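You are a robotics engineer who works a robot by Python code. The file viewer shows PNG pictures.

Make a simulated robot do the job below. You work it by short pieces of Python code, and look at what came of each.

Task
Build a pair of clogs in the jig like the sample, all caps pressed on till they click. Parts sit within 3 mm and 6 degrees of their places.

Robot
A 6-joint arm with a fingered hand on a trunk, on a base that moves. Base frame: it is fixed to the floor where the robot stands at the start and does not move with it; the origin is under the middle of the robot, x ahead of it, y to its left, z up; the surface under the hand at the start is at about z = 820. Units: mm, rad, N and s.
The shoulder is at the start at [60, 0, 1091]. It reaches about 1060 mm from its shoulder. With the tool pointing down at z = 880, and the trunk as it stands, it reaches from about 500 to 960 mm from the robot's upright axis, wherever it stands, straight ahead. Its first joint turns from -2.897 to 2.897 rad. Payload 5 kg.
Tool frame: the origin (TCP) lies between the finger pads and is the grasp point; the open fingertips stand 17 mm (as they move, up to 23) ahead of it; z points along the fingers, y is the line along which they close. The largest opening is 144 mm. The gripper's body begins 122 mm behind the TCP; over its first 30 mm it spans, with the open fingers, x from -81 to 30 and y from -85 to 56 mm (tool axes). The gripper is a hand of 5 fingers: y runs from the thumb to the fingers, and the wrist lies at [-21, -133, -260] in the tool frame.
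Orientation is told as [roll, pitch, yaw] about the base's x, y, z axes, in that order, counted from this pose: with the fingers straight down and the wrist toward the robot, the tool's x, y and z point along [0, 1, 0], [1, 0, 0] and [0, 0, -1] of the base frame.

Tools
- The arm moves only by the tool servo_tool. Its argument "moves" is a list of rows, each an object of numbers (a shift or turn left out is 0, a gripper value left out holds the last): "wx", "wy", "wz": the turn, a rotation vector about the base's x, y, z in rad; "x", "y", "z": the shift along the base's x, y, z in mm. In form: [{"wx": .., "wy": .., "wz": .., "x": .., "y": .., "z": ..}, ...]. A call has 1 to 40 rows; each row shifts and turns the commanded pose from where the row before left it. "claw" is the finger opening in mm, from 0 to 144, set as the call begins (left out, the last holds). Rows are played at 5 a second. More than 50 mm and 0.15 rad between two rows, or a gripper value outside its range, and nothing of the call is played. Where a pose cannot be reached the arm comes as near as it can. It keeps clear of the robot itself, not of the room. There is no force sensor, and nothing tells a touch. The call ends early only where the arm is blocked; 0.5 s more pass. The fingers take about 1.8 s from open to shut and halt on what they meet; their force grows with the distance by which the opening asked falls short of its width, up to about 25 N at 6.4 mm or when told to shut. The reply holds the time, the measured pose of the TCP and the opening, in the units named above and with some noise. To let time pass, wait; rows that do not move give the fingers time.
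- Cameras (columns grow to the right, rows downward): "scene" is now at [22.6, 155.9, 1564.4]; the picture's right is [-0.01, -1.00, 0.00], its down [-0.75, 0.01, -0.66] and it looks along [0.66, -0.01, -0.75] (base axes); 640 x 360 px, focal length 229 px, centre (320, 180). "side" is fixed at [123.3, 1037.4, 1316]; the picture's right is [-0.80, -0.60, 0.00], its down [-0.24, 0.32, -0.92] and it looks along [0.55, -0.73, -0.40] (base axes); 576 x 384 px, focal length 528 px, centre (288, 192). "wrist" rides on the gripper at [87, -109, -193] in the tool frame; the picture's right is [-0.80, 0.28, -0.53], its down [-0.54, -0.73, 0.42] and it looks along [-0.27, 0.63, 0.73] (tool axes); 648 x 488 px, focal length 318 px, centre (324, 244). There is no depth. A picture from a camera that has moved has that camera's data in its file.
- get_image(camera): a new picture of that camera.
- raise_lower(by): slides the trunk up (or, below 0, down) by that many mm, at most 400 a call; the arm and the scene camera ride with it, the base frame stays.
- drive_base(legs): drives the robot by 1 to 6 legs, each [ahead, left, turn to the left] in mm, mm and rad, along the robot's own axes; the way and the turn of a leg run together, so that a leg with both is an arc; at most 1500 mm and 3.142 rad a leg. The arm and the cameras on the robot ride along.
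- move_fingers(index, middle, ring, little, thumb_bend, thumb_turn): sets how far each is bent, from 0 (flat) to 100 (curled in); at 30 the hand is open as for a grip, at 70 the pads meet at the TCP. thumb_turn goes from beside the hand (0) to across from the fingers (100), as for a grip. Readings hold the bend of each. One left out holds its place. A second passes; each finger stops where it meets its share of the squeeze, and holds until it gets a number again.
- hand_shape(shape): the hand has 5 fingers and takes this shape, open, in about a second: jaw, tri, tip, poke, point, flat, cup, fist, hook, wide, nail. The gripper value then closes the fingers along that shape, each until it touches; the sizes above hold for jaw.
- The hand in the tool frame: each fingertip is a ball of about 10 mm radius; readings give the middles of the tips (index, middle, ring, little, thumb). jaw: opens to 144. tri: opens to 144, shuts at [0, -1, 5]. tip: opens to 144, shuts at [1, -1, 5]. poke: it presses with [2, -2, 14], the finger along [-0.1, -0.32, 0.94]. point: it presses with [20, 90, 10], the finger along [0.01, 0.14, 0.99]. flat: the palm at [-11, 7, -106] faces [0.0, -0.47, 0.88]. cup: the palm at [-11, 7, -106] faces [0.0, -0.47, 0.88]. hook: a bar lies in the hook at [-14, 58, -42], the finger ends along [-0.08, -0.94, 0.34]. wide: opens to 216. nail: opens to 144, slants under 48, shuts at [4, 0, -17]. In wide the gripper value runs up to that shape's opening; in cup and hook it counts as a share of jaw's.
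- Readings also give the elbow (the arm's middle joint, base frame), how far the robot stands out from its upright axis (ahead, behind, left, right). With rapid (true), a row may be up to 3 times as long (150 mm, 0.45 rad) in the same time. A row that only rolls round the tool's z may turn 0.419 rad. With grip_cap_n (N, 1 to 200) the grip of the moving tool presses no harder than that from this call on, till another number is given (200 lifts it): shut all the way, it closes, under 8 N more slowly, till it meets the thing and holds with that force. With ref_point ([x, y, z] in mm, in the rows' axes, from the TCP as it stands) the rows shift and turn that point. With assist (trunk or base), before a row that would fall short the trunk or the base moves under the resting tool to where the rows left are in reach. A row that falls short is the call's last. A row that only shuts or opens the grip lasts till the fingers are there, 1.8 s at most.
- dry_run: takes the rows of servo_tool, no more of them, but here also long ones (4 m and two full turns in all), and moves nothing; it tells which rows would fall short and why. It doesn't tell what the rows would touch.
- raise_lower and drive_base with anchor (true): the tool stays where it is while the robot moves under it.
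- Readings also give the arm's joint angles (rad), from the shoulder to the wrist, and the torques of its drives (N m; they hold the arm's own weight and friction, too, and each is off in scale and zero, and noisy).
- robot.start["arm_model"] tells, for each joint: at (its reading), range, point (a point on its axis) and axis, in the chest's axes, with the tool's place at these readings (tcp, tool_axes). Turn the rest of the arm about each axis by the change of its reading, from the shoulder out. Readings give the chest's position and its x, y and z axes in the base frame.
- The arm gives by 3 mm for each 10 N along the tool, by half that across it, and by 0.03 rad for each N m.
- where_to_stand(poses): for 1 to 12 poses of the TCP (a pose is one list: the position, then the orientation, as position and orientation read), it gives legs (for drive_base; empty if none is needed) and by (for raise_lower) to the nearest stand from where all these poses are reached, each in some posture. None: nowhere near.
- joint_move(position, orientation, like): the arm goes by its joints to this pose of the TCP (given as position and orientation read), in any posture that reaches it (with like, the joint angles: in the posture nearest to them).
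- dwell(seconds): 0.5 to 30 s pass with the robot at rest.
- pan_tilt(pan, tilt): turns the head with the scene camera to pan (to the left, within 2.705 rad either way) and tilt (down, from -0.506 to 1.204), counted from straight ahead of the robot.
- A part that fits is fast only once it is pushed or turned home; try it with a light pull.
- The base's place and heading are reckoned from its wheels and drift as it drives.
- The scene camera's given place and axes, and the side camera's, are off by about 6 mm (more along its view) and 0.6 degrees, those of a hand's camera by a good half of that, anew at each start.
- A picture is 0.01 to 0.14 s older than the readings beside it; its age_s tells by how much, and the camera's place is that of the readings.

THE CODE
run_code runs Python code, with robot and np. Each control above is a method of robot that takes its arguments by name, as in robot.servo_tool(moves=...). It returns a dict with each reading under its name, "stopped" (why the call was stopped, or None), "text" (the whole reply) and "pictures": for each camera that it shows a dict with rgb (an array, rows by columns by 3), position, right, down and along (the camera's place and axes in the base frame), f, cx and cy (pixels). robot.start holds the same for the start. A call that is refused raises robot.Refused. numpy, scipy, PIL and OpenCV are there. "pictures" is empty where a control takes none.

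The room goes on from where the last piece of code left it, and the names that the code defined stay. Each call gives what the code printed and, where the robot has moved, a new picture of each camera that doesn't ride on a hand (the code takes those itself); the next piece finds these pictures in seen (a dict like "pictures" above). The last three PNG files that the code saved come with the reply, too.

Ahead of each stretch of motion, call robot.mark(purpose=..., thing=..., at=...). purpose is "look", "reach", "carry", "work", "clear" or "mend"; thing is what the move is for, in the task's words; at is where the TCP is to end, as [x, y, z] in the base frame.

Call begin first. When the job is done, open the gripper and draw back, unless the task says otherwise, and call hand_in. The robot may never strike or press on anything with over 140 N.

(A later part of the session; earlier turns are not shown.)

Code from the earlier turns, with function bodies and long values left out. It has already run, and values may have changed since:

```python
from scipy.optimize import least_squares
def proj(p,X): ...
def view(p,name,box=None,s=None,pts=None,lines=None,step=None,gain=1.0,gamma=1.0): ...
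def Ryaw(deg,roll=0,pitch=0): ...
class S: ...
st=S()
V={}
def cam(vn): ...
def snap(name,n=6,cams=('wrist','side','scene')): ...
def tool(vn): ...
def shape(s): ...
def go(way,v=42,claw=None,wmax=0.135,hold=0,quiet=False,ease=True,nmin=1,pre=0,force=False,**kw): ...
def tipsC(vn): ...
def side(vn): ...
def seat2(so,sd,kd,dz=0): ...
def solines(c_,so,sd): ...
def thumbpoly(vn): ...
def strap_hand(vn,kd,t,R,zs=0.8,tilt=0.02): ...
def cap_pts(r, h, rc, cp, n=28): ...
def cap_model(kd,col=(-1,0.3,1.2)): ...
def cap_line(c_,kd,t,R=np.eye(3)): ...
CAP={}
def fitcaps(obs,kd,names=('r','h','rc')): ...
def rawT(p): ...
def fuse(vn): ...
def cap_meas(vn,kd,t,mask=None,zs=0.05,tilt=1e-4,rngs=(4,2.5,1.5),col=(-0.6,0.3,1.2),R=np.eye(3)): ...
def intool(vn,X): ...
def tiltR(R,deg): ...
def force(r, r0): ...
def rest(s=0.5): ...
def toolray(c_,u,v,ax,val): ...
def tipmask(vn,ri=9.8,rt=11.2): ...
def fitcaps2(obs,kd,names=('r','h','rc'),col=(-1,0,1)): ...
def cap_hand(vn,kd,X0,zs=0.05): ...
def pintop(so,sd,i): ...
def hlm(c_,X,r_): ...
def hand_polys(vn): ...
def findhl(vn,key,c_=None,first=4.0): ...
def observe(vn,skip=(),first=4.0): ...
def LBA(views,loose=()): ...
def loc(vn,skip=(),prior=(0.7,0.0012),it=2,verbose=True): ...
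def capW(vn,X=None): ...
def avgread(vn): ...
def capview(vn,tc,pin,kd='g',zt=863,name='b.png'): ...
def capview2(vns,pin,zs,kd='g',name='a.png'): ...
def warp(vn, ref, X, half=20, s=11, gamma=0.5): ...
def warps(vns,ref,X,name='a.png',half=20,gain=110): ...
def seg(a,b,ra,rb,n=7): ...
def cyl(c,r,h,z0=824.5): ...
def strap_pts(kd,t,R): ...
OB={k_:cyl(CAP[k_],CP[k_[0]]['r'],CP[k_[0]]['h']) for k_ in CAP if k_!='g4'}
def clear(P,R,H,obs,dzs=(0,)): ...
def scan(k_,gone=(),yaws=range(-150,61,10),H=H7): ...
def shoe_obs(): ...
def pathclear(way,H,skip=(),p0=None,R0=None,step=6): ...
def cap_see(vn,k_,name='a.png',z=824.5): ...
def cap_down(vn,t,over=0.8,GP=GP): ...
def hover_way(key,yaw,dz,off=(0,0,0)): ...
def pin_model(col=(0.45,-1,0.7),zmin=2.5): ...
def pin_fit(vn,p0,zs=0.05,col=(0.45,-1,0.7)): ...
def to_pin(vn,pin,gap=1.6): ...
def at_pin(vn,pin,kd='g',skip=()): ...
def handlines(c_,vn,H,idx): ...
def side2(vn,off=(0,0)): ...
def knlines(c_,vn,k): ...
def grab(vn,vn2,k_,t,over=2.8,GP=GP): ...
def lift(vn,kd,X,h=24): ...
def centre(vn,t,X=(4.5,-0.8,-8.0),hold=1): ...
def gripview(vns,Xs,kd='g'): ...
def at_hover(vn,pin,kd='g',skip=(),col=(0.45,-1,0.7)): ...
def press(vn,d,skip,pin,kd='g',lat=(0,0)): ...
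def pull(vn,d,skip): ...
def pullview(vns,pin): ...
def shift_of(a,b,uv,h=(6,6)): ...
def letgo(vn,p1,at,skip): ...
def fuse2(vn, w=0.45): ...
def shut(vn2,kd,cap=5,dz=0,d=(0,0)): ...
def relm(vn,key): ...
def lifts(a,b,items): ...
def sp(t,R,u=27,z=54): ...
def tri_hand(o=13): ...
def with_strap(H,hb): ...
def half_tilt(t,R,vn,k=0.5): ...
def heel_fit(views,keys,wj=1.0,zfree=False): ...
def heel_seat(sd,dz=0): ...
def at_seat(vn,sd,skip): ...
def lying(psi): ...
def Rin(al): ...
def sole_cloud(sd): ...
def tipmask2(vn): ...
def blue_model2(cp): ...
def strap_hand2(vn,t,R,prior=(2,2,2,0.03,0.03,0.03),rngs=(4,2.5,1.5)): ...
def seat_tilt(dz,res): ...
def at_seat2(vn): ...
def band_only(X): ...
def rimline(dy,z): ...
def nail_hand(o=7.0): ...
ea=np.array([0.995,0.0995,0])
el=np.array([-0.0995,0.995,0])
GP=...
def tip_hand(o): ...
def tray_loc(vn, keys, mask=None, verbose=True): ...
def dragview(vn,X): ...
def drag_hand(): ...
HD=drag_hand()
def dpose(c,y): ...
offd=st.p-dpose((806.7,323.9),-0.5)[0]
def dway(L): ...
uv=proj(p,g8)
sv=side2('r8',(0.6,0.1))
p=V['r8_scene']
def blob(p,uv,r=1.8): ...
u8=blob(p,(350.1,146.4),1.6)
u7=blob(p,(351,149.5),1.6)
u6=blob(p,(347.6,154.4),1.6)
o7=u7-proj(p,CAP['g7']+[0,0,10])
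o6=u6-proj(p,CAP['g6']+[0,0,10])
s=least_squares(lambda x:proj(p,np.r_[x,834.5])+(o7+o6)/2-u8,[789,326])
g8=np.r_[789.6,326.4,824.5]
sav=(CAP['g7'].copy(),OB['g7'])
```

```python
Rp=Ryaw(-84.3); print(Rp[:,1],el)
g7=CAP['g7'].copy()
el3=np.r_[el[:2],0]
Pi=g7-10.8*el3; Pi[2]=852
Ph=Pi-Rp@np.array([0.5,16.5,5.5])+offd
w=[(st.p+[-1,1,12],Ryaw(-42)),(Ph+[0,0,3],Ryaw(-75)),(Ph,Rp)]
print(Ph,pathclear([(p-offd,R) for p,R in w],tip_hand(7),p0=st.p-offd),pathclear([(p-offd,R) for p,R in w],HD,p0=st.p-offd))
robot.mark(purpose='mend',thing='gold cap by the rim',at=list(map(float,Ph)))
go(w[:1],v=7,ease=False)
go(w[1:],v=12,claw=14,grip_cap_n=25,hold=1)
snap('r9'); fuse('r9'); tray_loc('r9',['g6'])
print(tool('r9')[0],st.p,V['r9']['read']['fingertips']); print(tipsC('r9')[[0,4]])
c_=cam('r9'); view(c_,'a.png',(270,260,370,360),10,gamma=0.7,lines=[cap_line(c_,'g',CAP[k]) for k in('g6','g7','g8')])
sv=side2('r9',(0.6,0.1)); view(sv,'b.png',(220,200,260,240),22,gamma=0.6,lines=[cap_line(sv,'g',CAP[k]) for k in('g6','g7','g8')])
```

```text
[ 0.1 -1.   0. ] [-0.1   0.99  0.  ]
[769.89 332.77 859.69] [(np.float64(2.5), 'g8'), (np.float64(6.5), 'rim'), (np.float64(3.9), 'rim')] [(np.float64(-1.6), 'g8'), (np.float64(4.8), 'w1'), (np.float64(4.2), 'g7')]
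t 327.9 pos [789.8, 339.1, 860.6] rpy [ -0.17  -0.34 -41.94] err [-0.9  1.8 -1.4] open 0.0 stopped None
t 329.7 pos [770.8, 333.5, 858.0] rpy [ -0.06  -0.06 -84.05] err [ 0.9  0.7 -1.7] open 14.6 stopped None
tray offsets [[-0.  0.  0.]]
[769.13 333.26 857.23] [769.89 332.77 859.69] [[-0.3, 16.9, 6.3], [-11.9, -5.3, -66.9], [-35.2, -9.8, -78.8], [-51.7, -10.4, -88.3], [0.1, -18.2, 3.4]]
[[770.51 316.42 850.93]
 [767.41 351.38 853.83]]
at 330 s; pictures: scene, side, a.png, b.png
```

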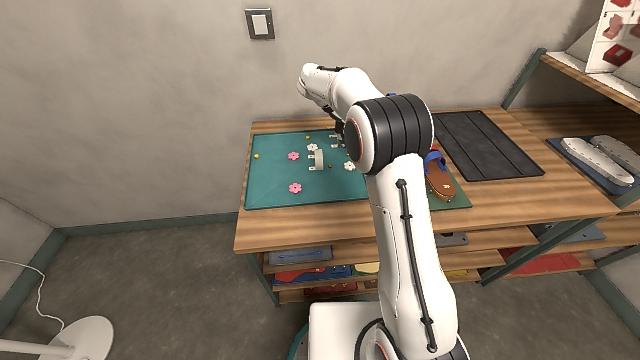

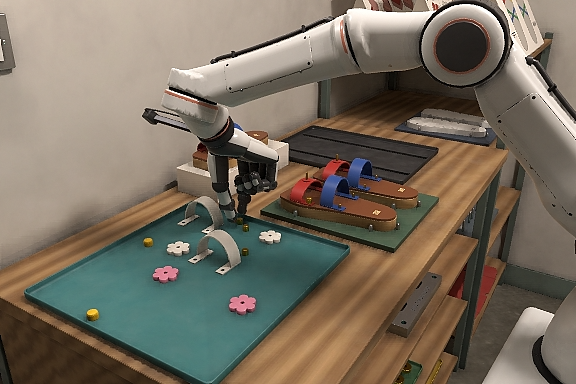

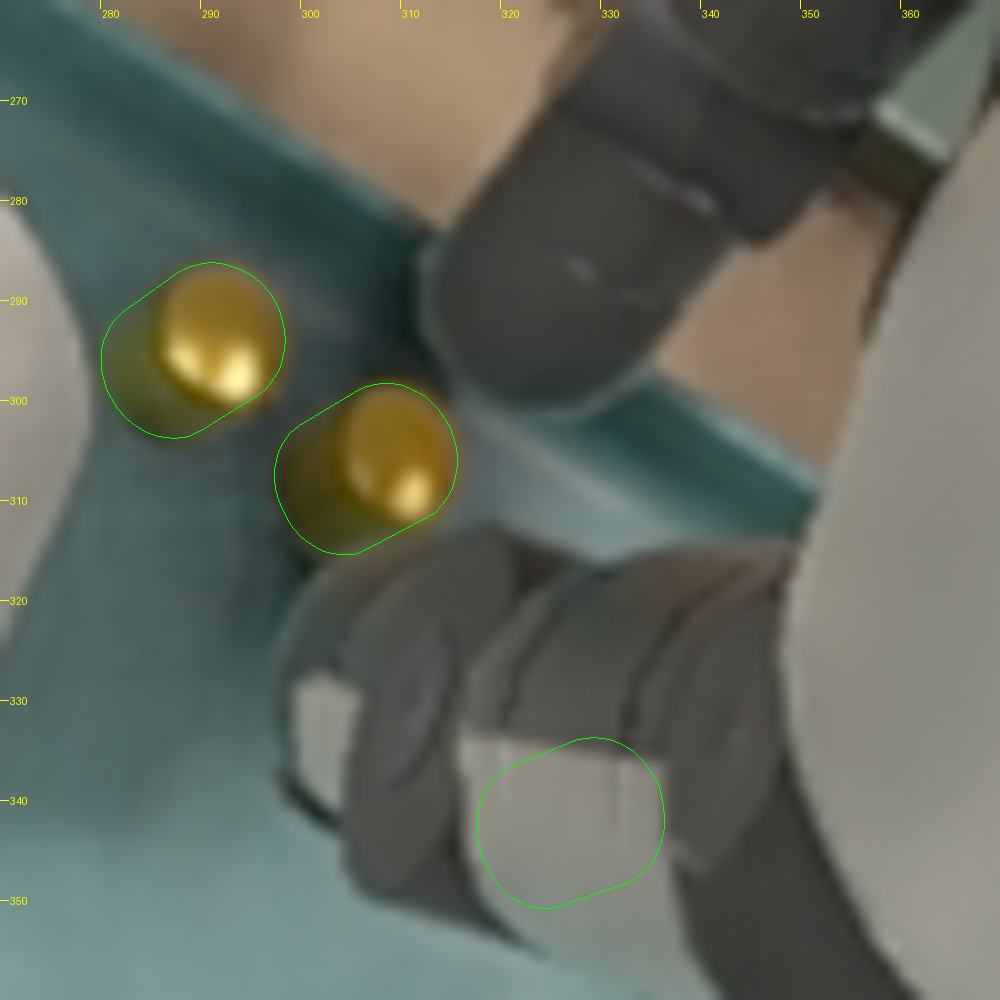

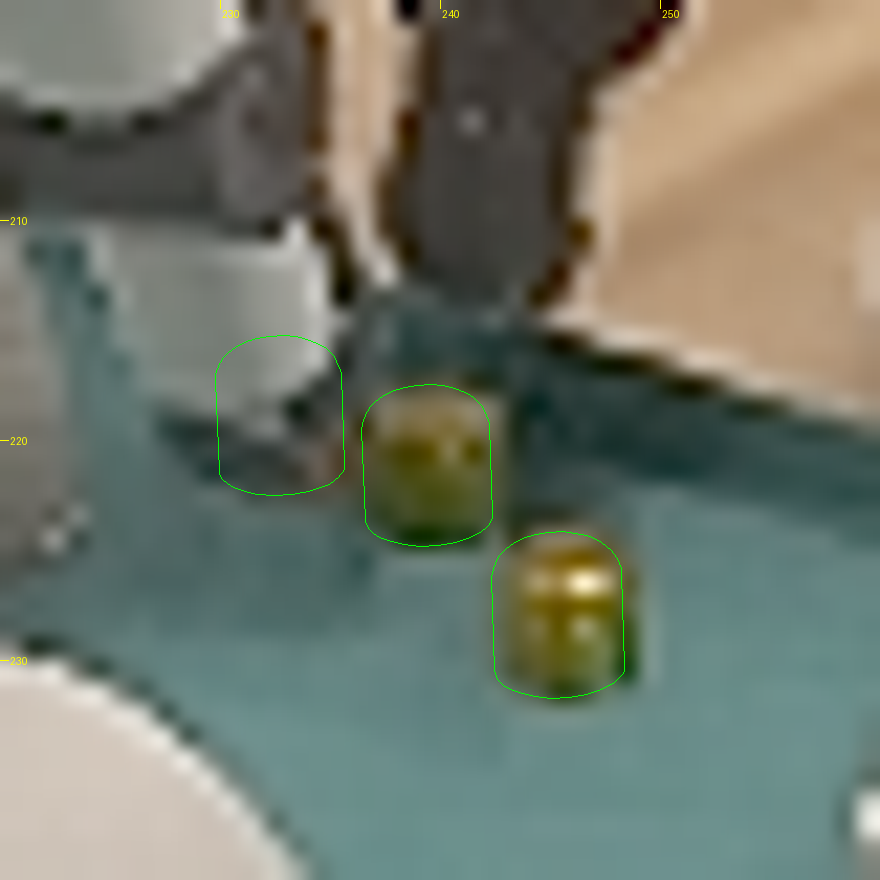

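```python
t7=cap_see('r9','g7'); t8=cap_see('r9','g8','b.png')
fi=tipsC('r9')[0]; print('index rel g7: along',(fi-t7)@np.r_[ea[:2],0],'lat',(fi-t7)@el3,fi[2])
c_=cam('r9')
# ball outline check
def ball_line(c_,X,r):
    d=X-c_['position']; d/=np.linalg.norm(d); a=np.cross(d,[0,0,1]); a/=np.linalg.norm(a); b=np.cross(d,a); th=np.linspace(0,2*np.pi,49)
    return proj(c_,X+r*(np.cos(th)[:,None]*a+np.sin(th)[:,None]*b))
view(c_,'a.png',(280,270,350,350),13,gamma=0.7,lines=[ball_line(c_,fi,9.5),ball_line(c_,tipsC('r9')[4],10.5),cap_line(c_,'g',t7),cap_line(c_,'g',t8),proj(c_,rimline(0.3,836.2))])
```

```text
fit [771.57 326.24 824.5 ] rpy [-0.  0.  0.] n 25 med px 0.23 sd [0.11 0.2  0.03 0.   0.   0.  ]
cap [771.57 326.24 824.5 ] in tool [ 1.79  7.23 32.72] tool [769.13 333.26 857.23] cmd [769.89 332.77 859.69]
fit [789.4  327.11 824.5 ] rpy [-0.  0.  0.] n 32 med px 0.37 sd [0.14 0.13 0.03 0.   0.   0.  ]
cap [789.4  327.11 824.5 ] in tool [19.61  8.15 32.69] tool [769.13 333.26 857.23] cmd [769.89 332.77 859.69]
index rel g7: along -2.0351920831171415 lat -9.670485106176889 850.9254995291607
at 330 s; pictures: b.png, a.png
```

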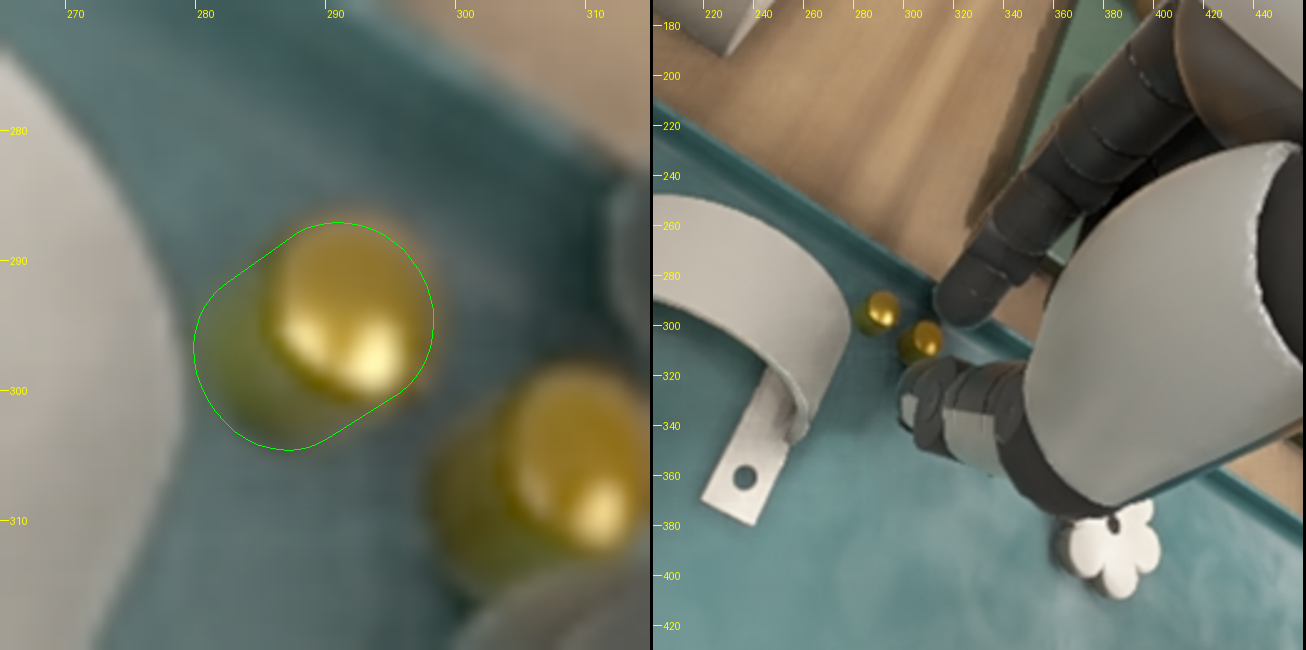

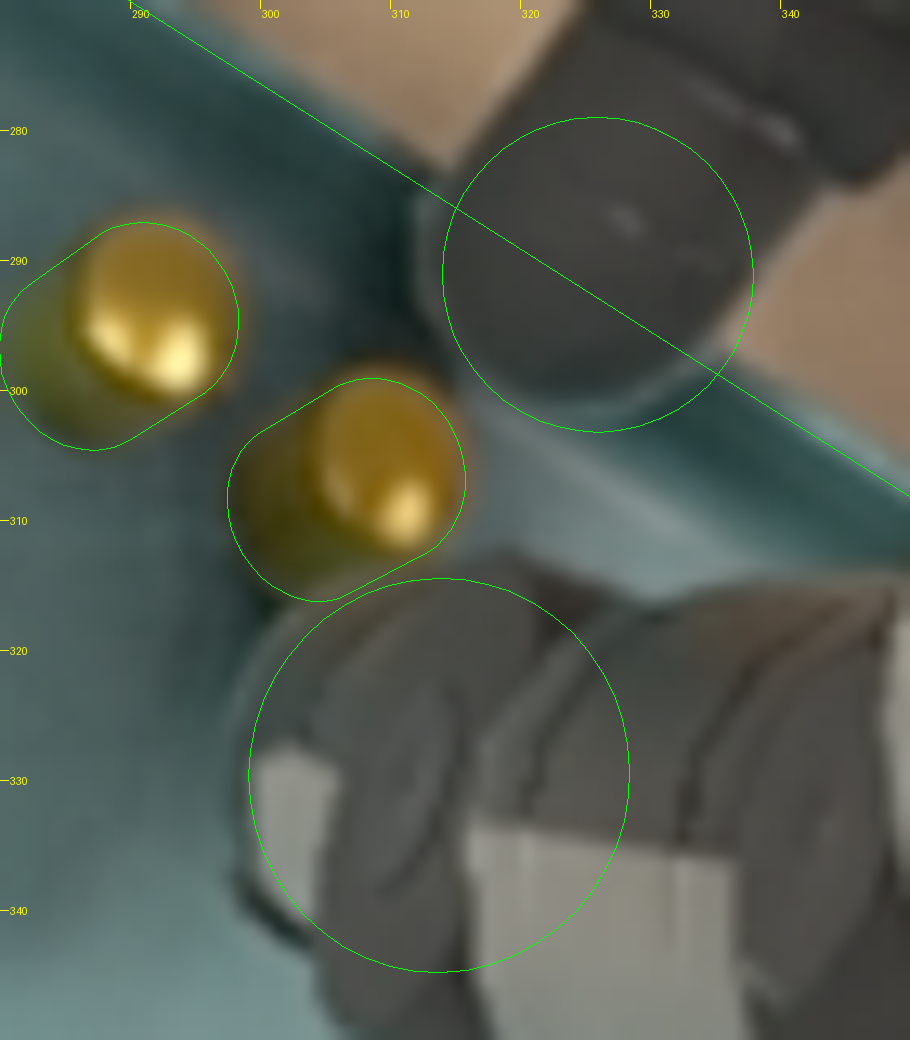

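```python
ea3=np.r_[ea[:2],0]
robot.mark(purpose='work',thing='gold cap by the rim',at=[766,380,850])
r0=st.last
p1=st.p+0.9*ea3-0.3*el3+[0,0,-7.0]
r=go([(st.p+0.9*ea3-0.3*el3+[0,0,-3],None),(p1,None),(p1+el3*2+[0,0,-0.5],None),(p1+el3*9+[0,0,-0.8],None)],v=[3,2,2,2.4],ease=False,hold=1)
snap('r10'); fuse('r10'); print(force(V['r10']['read'],r0),V['r10']['read']['fingertips'])
CAP['g7']=t7+el3*9
t7b=cap_see('r10','g7'); CAP['g8']=t8.copy(); t8b=cap_see('r10','g8','b.png'); print(t7b-t8b+t8, tipsC('r10')[0])
c_=cam('r10'); view(c_,'b.png',(280,270,350,350),13,gamma=0.7,lines=[cap_line(c_,'g',t7b),cap_line(c_,'g',t8b)])
```

```text
t 331.4 pos [771.5, 341.8, 850.9] rpy [ -0.17  -0.17 -84.11] err [ 1.6  0.3 -1. ] open 14.6 stopped None
(array([ 0.44, -0.54, -0.26]), -0.1173076285419597) [[-0.3, 16.9, 6.3], [-11.9, -5.3, -66.9], [-35.2, -9.8, -78.8], [-51.7, -10.4, -88.3], [0.1, -18.2, 3.4]]
fit [770.93 331.6  824.5 ] rpy [-0. -0. -0.] n 21 med px 0.24 sd [0.1  0.2  0.03 0.   0.   0.  ]
cap [770.93 331.6  824.5 ] in tool [-0.24 10.71 25.44] tool [770.12 342.34 849.91] cmd [769.92 341.51 851.89]
fit [789.35 327.57 824.5 ] rpy [-0.  0. -0.] n 34 med px 0.3 sd [0.12 0.13 0.03 0.   0.   0.  ]
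cap [789.35 327.57 824.5 ] in tool [17.67 16.6  25.42] tool [770.12 342.34 849.91] cmd [769.92 341.51 851.89]
[770.98 331.14 824.5 ] [771.53 325.48 843.65]
at 331 s; pictures: scene, side, a.png, b.png
```

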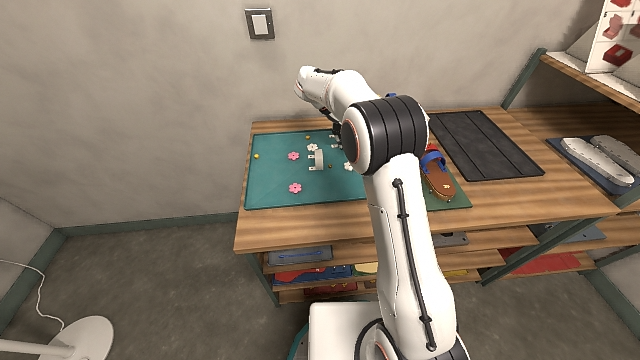

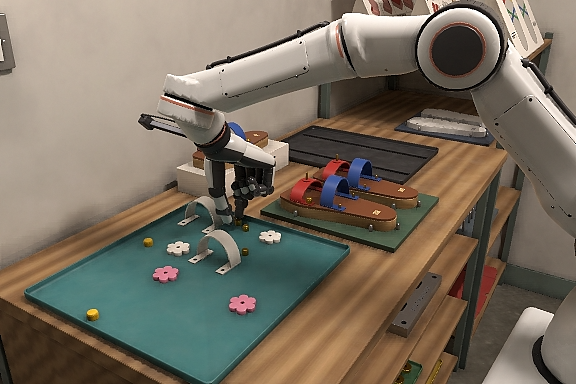

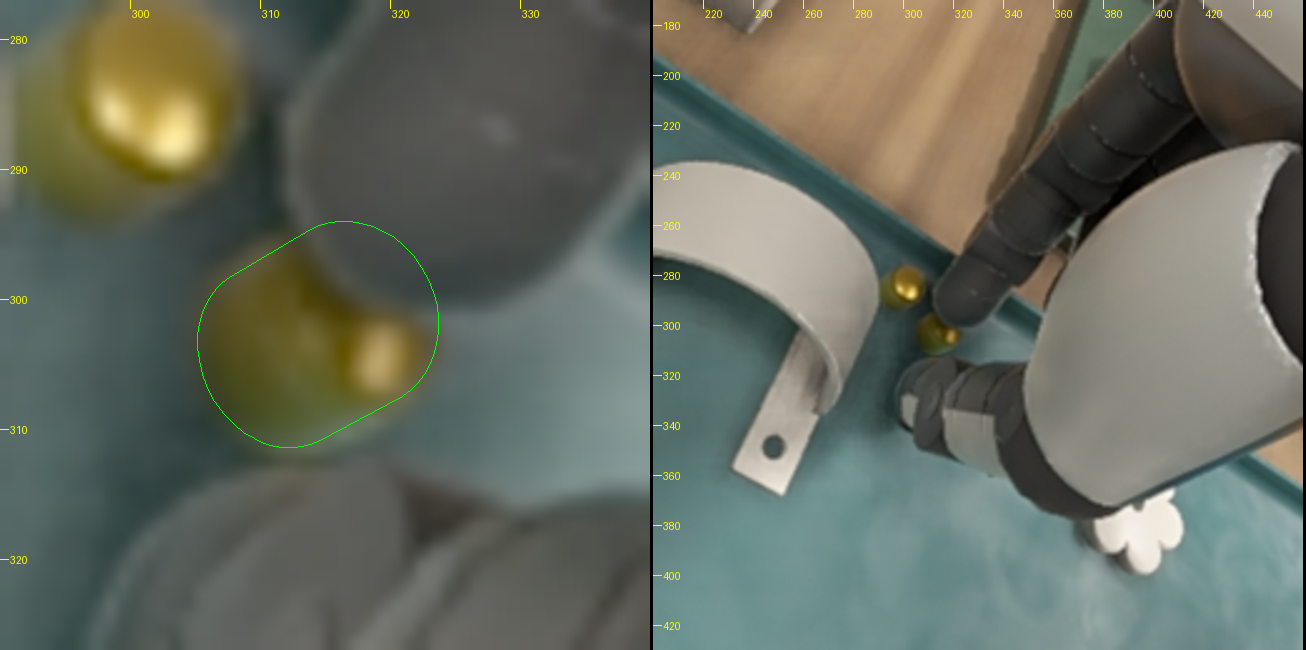

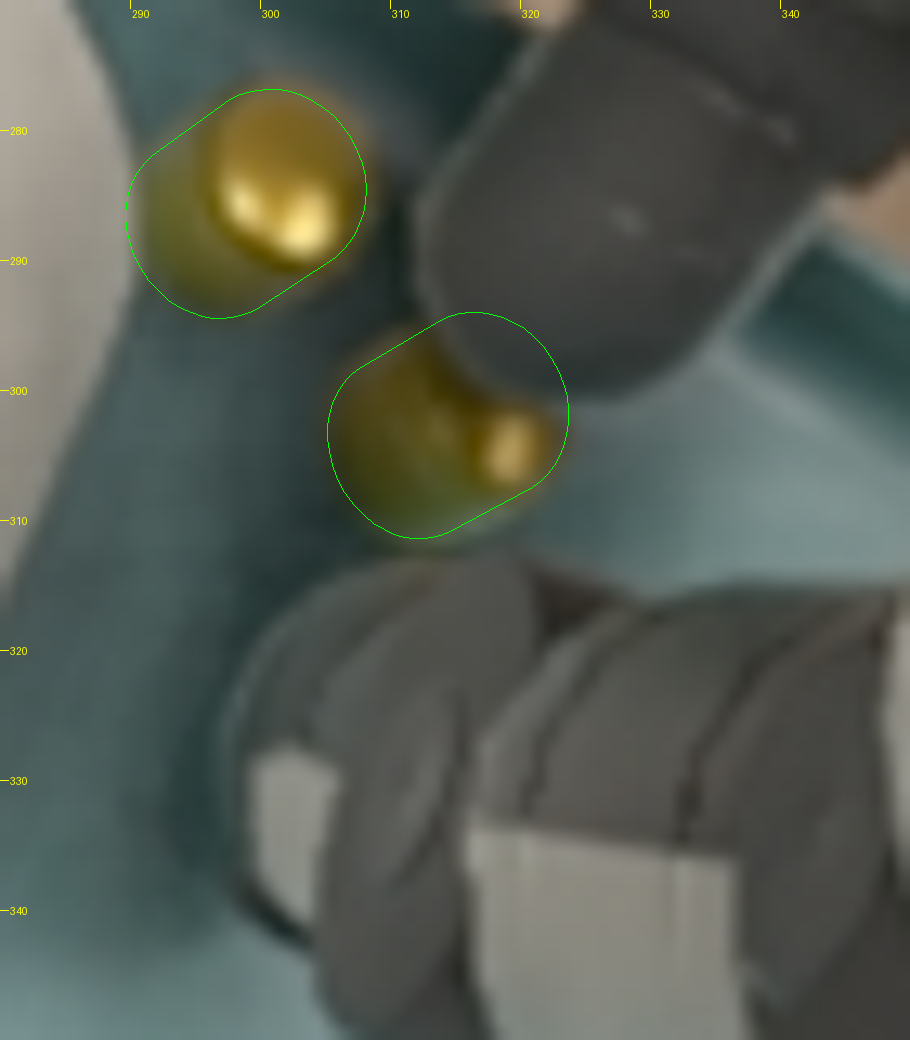

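```python
p1=st.p-0.9*ea3-3.6*el3+[0,0,-2.3]
r=go([(p1,None),(p1+el3*17,None)],v=[4.3,3.5],ease=False,hold=1)
snap('r11'); fuse('r11'); print(force(V['r11']['read'],r0),V['r11']['read']['fingertips'])
CAP['g7']=t7b+el3*17
t7c=cap_see('r11','g7'); print(tipsC('r11')[0])
```

```text
t 333.2 pos [768.7, 354.5, 848.2] rpy [ -0.17  -0.29 -84.  ] err [ 1.  -0.3 -1.4] open 14.2 stopped None
(array([ 1.23, -0.74,  1.52]), 1.9611059294110096) [[1.0, 18.3, 6.3], [-11.9, -5.3, -66.9], [-35.2, -9.8, -78.8], [-51.7, -10.4, -88.3], [0.1, -18.2, 3.4]]
fit [769.66 346.05 824.5 ] rpy [-0. -0. -0.] n 22 med px 0.25 sd [0.1  0.19 0.02 0.   0.   0.  ]
cap [769.66 346.05 824.5 ] in tool [ 1.15  9.39 22.81] tool [767.63 355.33 847.29] cmd [767.69 354.76 849.59]
[770.48 337.21 841.03]
at 333 s; pictures: scene, side, a.png
```

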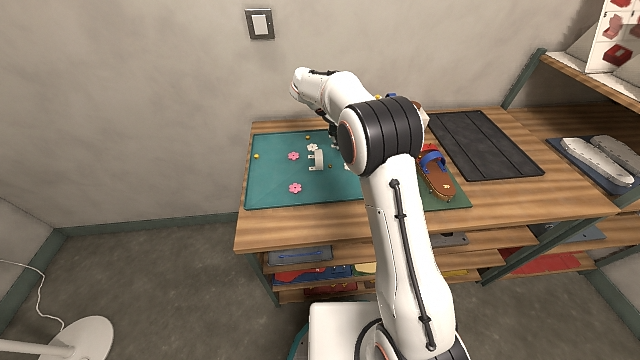

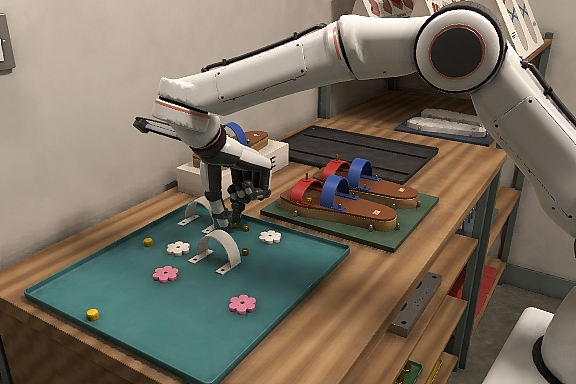

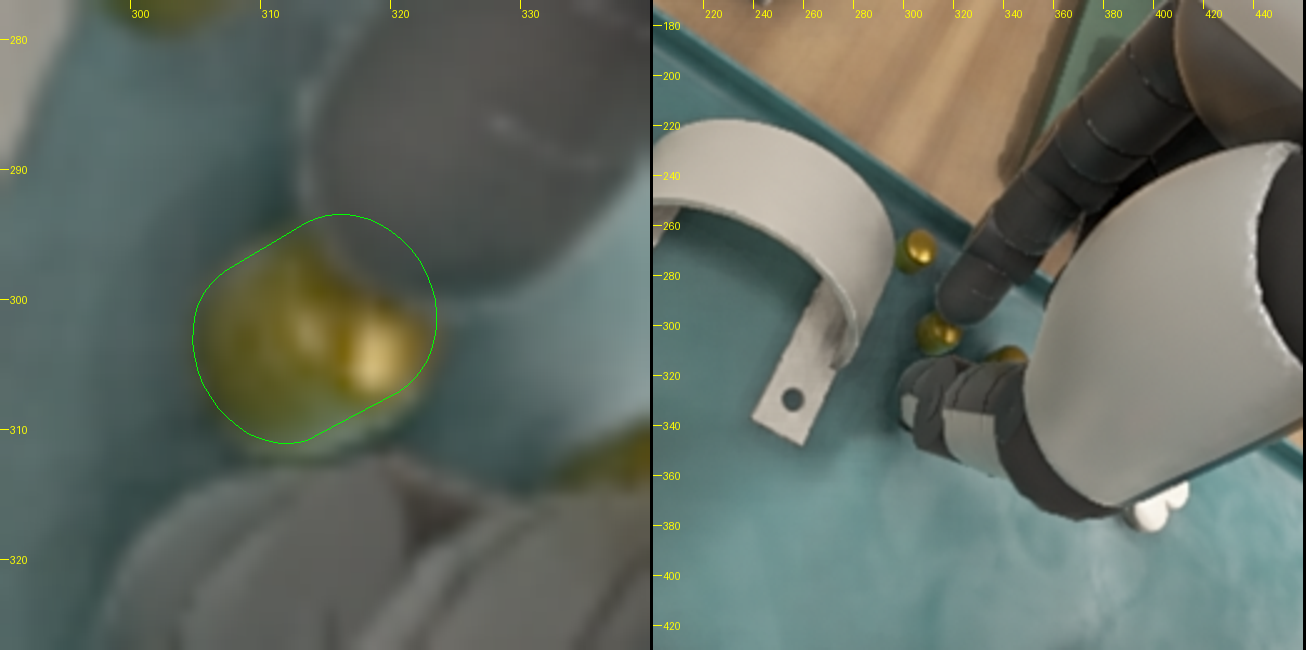

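```python
r=go([(st.p+el3*14-0.3*ea3,None)],v=4.7,ease=False,hold=0)
snap('r12'); fuse('r12'); print(force(V['r12']['read'],r0),V['r12']['read']['fingertips'])
CAP['g7']=t7c+el3*14
t7d=cap_see('r12','g7'); print(tipsC('r12')[0])
```

```text
t 334.2 pos [766.9, 370.0, 848.5] rpy [ -0.17  -0.29 -84.  ] err [ 0.9  1.3 -1.1] open 16.4 stopped None
(array([ 2.1 , -0.61, -0.47]), 0.3192076442112863) [[0.7, 15.7, 4.7], [-11.9, -5.3, -66.9], [-35.2, -9.8, -78.8], [-51.7, -10.4, -88.3], [0.1, -18.2, 3.4]]
fit [767.53 361.68 824.5 ] rpy [-0. -0. -0.] n 17 med px 0.15 sd [0.11 0.19 0.02 0.   0.   0.  ]
cap [767.53 361.68 824.5 ] in tool [ 1.08  7.97 23.11] tool [765.69 369.57 847.59] cmd [766.   368.66 849.59]
[767.99 354.01 842.94]
at 334 s; pictures: scene, side, a.png
```

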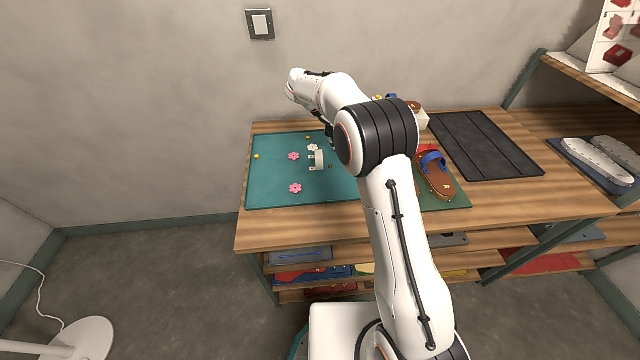

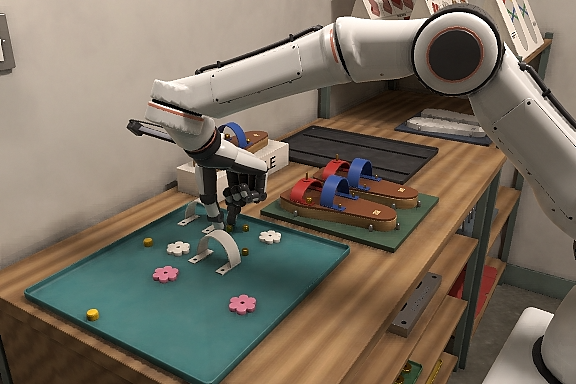

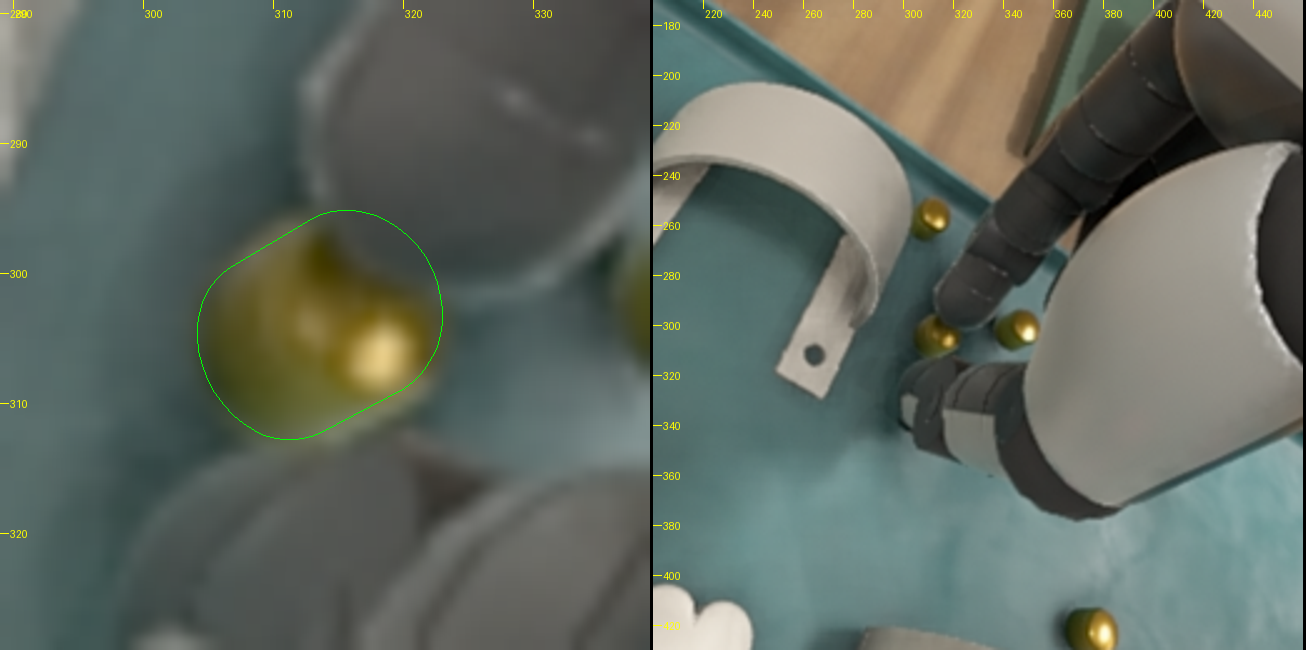

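```python
go([(st.p+el3*11,None)],v=4.7,ease=False,quiet=True)
robot.mark(purpose='reach',thing='gold cap',at=[762,372,816.5])
w=[(st.p-el3*2+[0,0,5],None),(st.p+[-3,-2,50],Ryaw(-91))]
print(pathclear([(p-offd,R) for p,R in w],tip_hand(7),skip=('g7',),p0=st.p-offd))
go(w,v=[5.5,22],ease=False)
shape('nail')
snap('s0'); fuse2('s0')
CAP['g7']=t7d+el3*11
t7e=cap_see('s0','g7'); c_=cam('s0'); view(c_,'b.png',(150,130,450,430),3.3,gamma=0.8,lines=[cap_line(c_,'g',CAP[k]) for k in('g5','g6','g8')]+[cap_line(c_,'g',t7e)])
```

```text
[(np.float64(16.5), 'w1'), (np.float64(17.1), 'g6')]
t 337.0 pos [763.0, 375.9, 898.5] rpy [ -0.4   -0.17 -90.93] err [ 1.1 -1.7 -1.1] open 16.3 stopped None
nail 136.9 [[-0.2, 79.3, 4.5], [-11.9, -5.3, -66.9], [-35.2, -9.8, -78.8], [-51.7, -10.4, -88.3], [0.4, -80.4, 3.0]] [31.0, 93.0, 95.0, 96.0, 27.0, 98.0]
fit [766.19 370.37 824.5 ] rpy [ 0. -0.  0.] n 33 med px 0.16 sd [0.12 0.1  0.03 0.   0.   0.  ]
cap [766.19 370.37 824.5 ] in tool [ 4.76  6.03 73.22] tool [762.06 376.73 897.73] cmd [761.91 377.6  899.59]
at 340 s; pictures: scene, side, a.png, b.png
```

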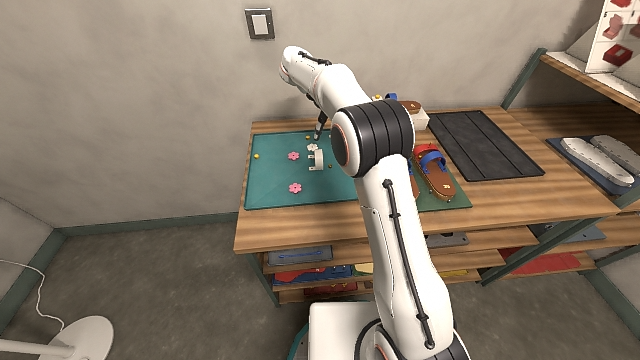

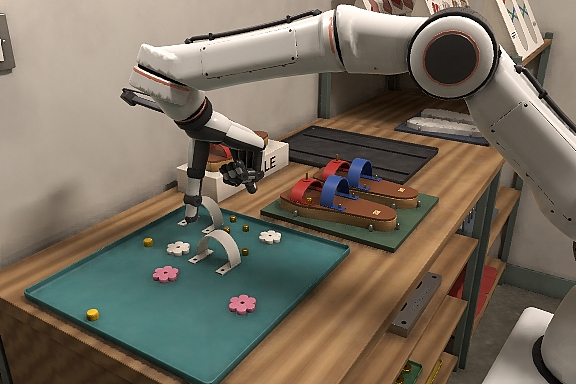

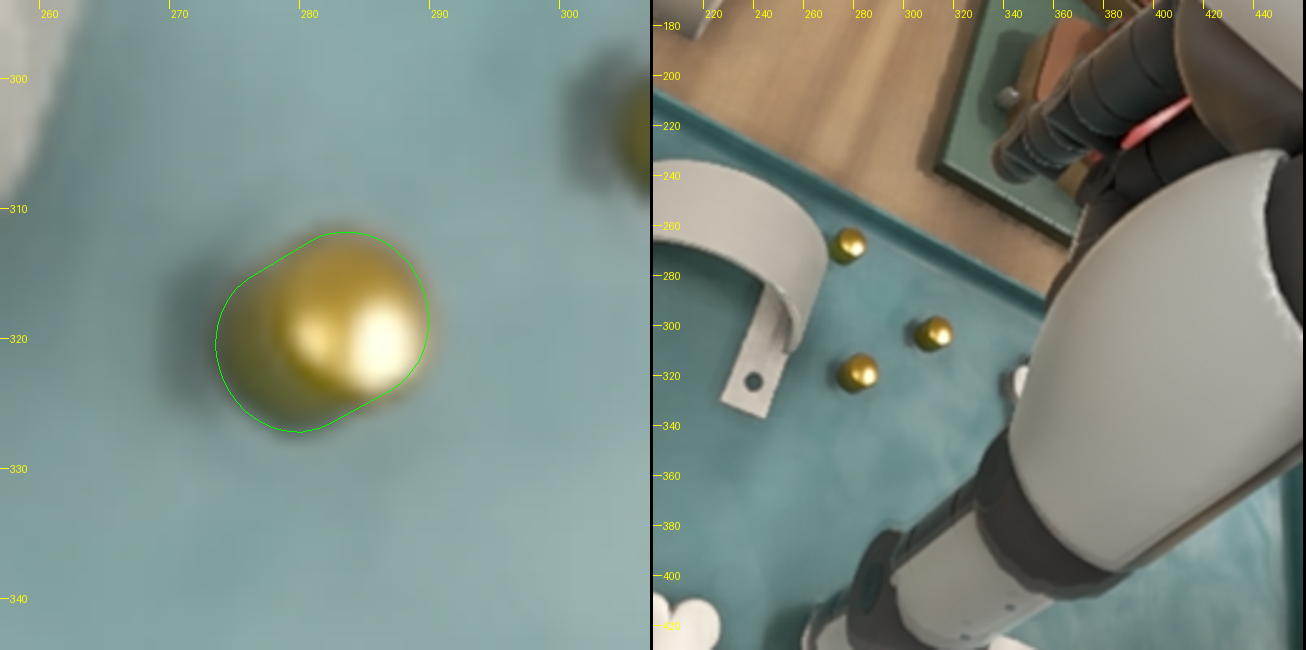

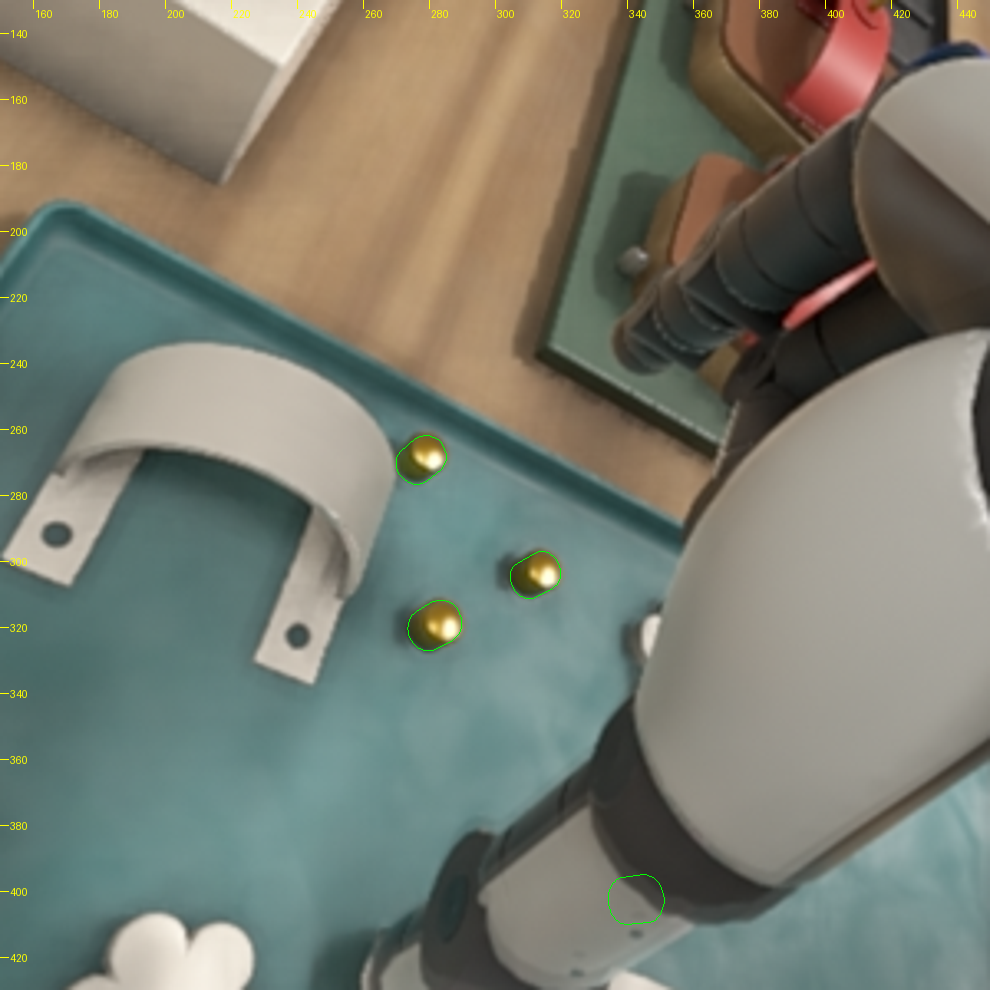

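```python
CAP['g7']=t7e.copy(); OB['g7']=cyl(t7e,5.85,11.8)
CAP['g8']=np.r_[789.4,326.7,824.5]; OB['g8']=cyl(CAP['g8'],5.85,11.8)
scan('g7',(),range(-105,-75,2))
Rg=Ryaw(-91); Pg=CAP['g7']-Rg@GP; print(Pg)
off=st.p-tool('s0')[0]; print(off)
w=[(Pg+off+[0,0,62],Rg),(Pg+off+[0,0,23],Rg)]
go(w,v=[4,10],claw=22,grip_cap_n=25,hold=1)
snap('s1'); fuse2('s1'); t=cap_see('s1','g7'); print(V['s1']['read']['fingertips'])
```

```text
g7  -105:0g6(m0.9,q6 2.0) -103:1g6(m0.9,q6 1.9) -101:2g6(m1.0,q6 1.9) -99:3g6(m1.0,q6 1.9) -97:4g6(m1.0,q6 1.8) -95:5g6(m1.1,q6 1.8) -93:6g6(m1.1,q6 1.8) -91:7g6(m1.1,q6 1.7) -89:7g8(m1.2,q6 1.7) -87:6g8(m1.2,q6 1.7) -85:4g8(m1.2,q6 1.6) -83:3g8(m1.2,q6 1.6) -81:2g8(m1.2,q6 1.6) -79:1g8(m1.2,q6 1.5) -77:1g8(m1.2,q6 1.5)
[761.47 369.26 816.5 ]
[-0.15  0.87  1.85]
t 344.5 pos [762.5, 369.6, 838.6] rpy [ -0.4   -0.17 -90.93] err [ 1.2 -0.5 -2.8] open 21.7 stopped None
fit [766.52 371.45 824.5 ] rpy [-0. -0. -0.] n 23 med px 0.17 sd [0.11 0.12 0.03 0.   0.   0.  ]
cap [766.52 371.45 824.5 ] in tool [ 5.42 -0.69 14.58] tool [761.19 370.88 839.11] cmd [761.32 370.13 841.35]
[[4.1, 19.8, -16.2], [-12.7, -5.1, -66.8], [-36.0, -10.5, -78.2], [-50.9, -10.2, -88.4], [2.5, -21.8, -17.9]]
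at 345 s; pictures: scene, side, a.png
```

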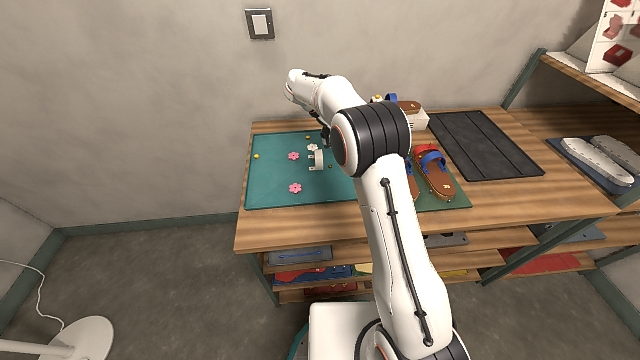

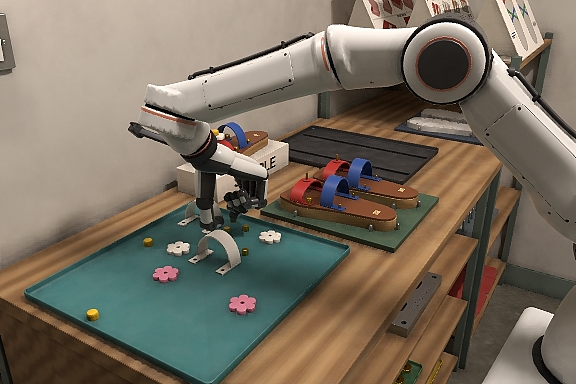

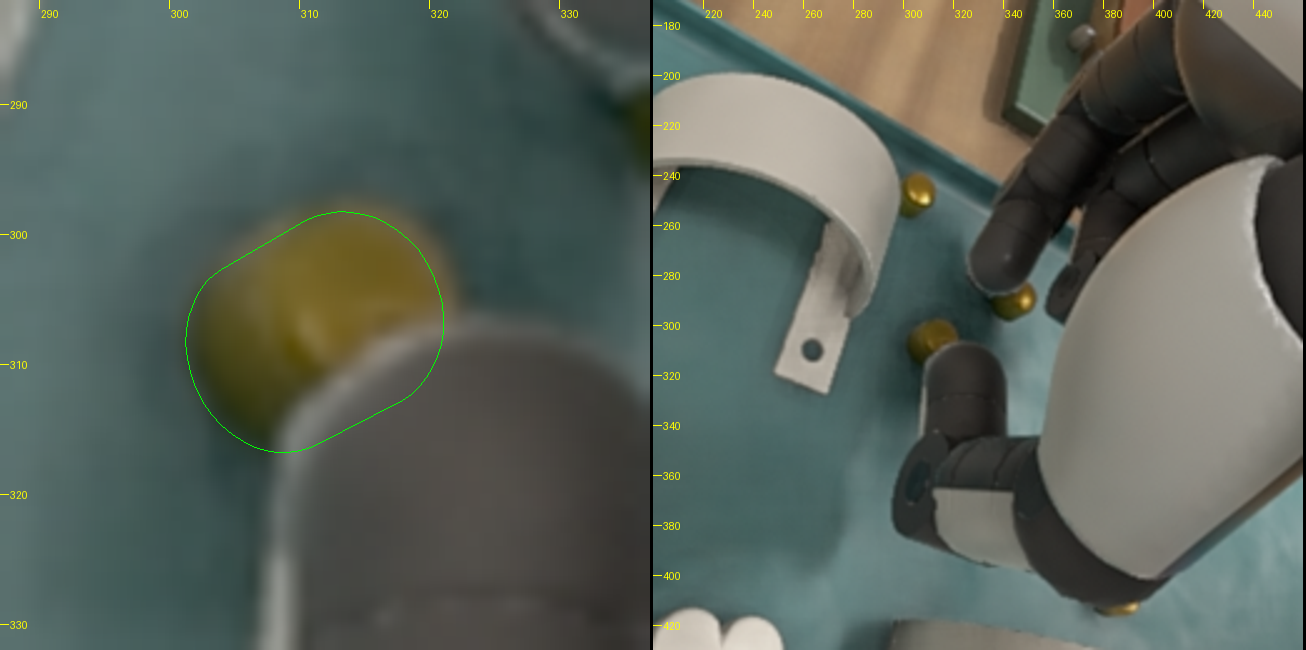

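```python
fuse2('s1',0.25); t=cap_see('s1','g7'); r0=st.last
centre('s1',t,X=(4.8,-1.2,-8.2))
snap('s2'); fuse('s2'); t=cap_see('s2','g7'); print(V['s2']['read']['fingertips'], force(V['s2']['read'],r0))
```

```text
fit [766.74 371.78 824.5 ] rpy [-0. -0. -0.] n 23 med px 0.19 sd [0.11 0.13 0.03 0.   0.   0.  ]
cap [766.74 371.78 824.5 ] in tool [ 5.62 -1.02 14.01] tool [761.19 370.88 838.55] cmd [761.32 370.13 841.35]
t 345.7 pos [763.6, 369.5, 818.7] rpy [ -0.34  -0.17 -90.93] err [ 1.6 -0.4 -0.4] open 21.9 stopped None
force (array([0.82, 0.34, 1.61]), 1.9926955287499235)
fit [765.98 372.01 824.5 ] rpy [ 0.  0. -0.] n 24 med px 0.26 sd [0.12 0.17 0.03 0.   0.   0.  ]
cap [765.98 372.01 824.5 ] in tool [ 4.23 -2.02 -7.04] tool [761.66 370.05 817.5 ] cmd [761.99 369.9  819.14]
[[3.0, 21.2, -16.7], [-11.7, -4.3, -67.5], [-35.1, -10.3, -78.3], [-50.9, -10.2, -88.4], [3.7, -21.6, -16.6]] (array([0.82, 0.34, 1.61]), 1.9926955287499235)
at 346 s; pictures: scene, side, a.png
```

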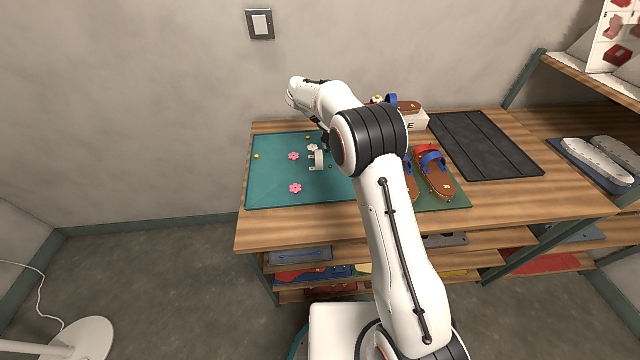

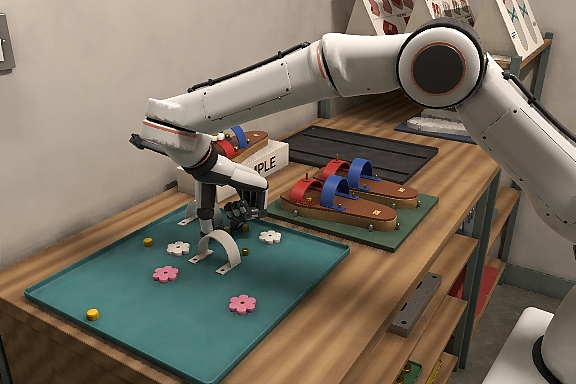

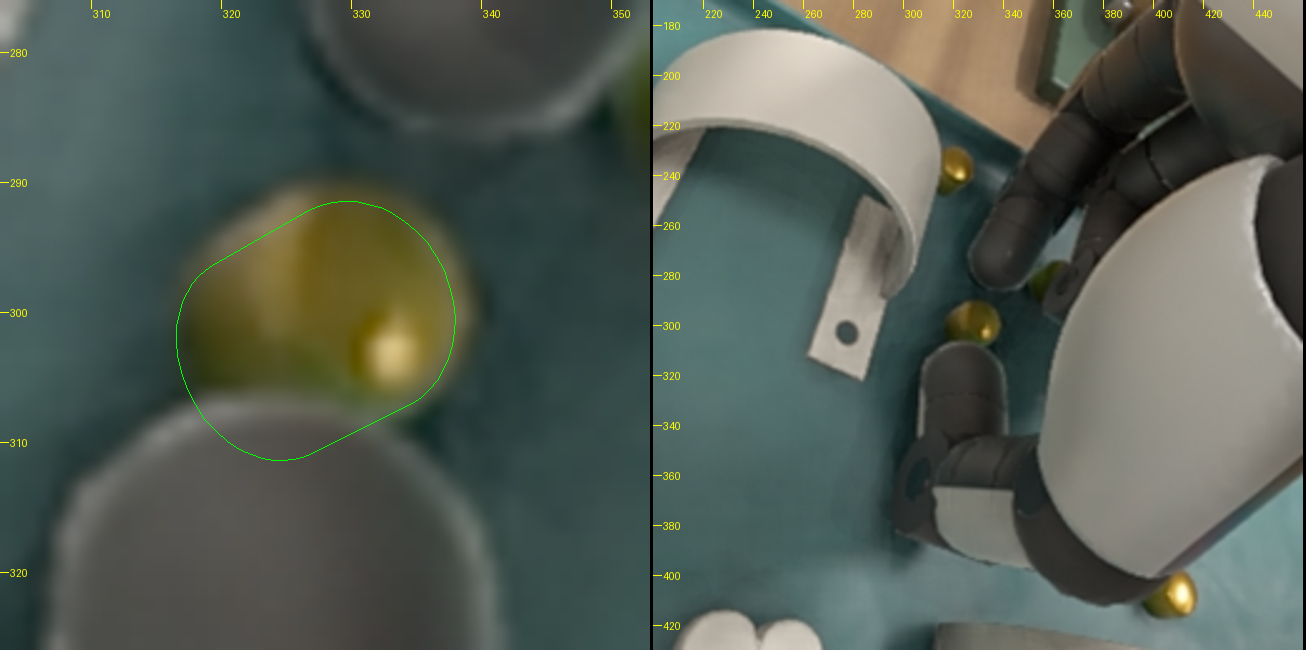

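```python
X1=shut('s3','g',dz=0.3,d=(-0.3,0.6))
robot.mark(purpose='carry',thing='gold cap',at=[618,28,857])
X2=lift('s4','g',X1)
gripview(['s3','s4'],[X1,X2])
```

```text
t 347.7 pos [762.8, 371.0, 818.1] rpy [ -0.4   -0.29 -90.81] err [ 1.1  0.5 -0.7] open 8.9 stopped None
[5.5, 13.8, -15.6] [2.7, -16.1, -18.4] 8.9 tool [761.88 371.08 817.02]
fit [766.24 371.48 824.47] rpy [-0. -0.  0.] n 13 med px 0.19 sd [0.13 0.29 0.03 0.   0.   0.  ]
in tool [ 4.3  -0.45 -7.48]
t 348.7 pos [762.0, 370.4, 841.3] rpy [ -0.23  -0.29 -90.93] err [ 0.3 -0.1 -1.5] open 9.1 stopped None
fit [766.25 371.19 847.88] rpy [0. 0. 0.] n 12 med px 0.12 sd [0.13 0.27 0.02 0.   0.   0.  ]
after lift [ 5.04 -1.3  -7.49] 9.1
at 349 s; pictures: scene, side, a.png, b.png
```

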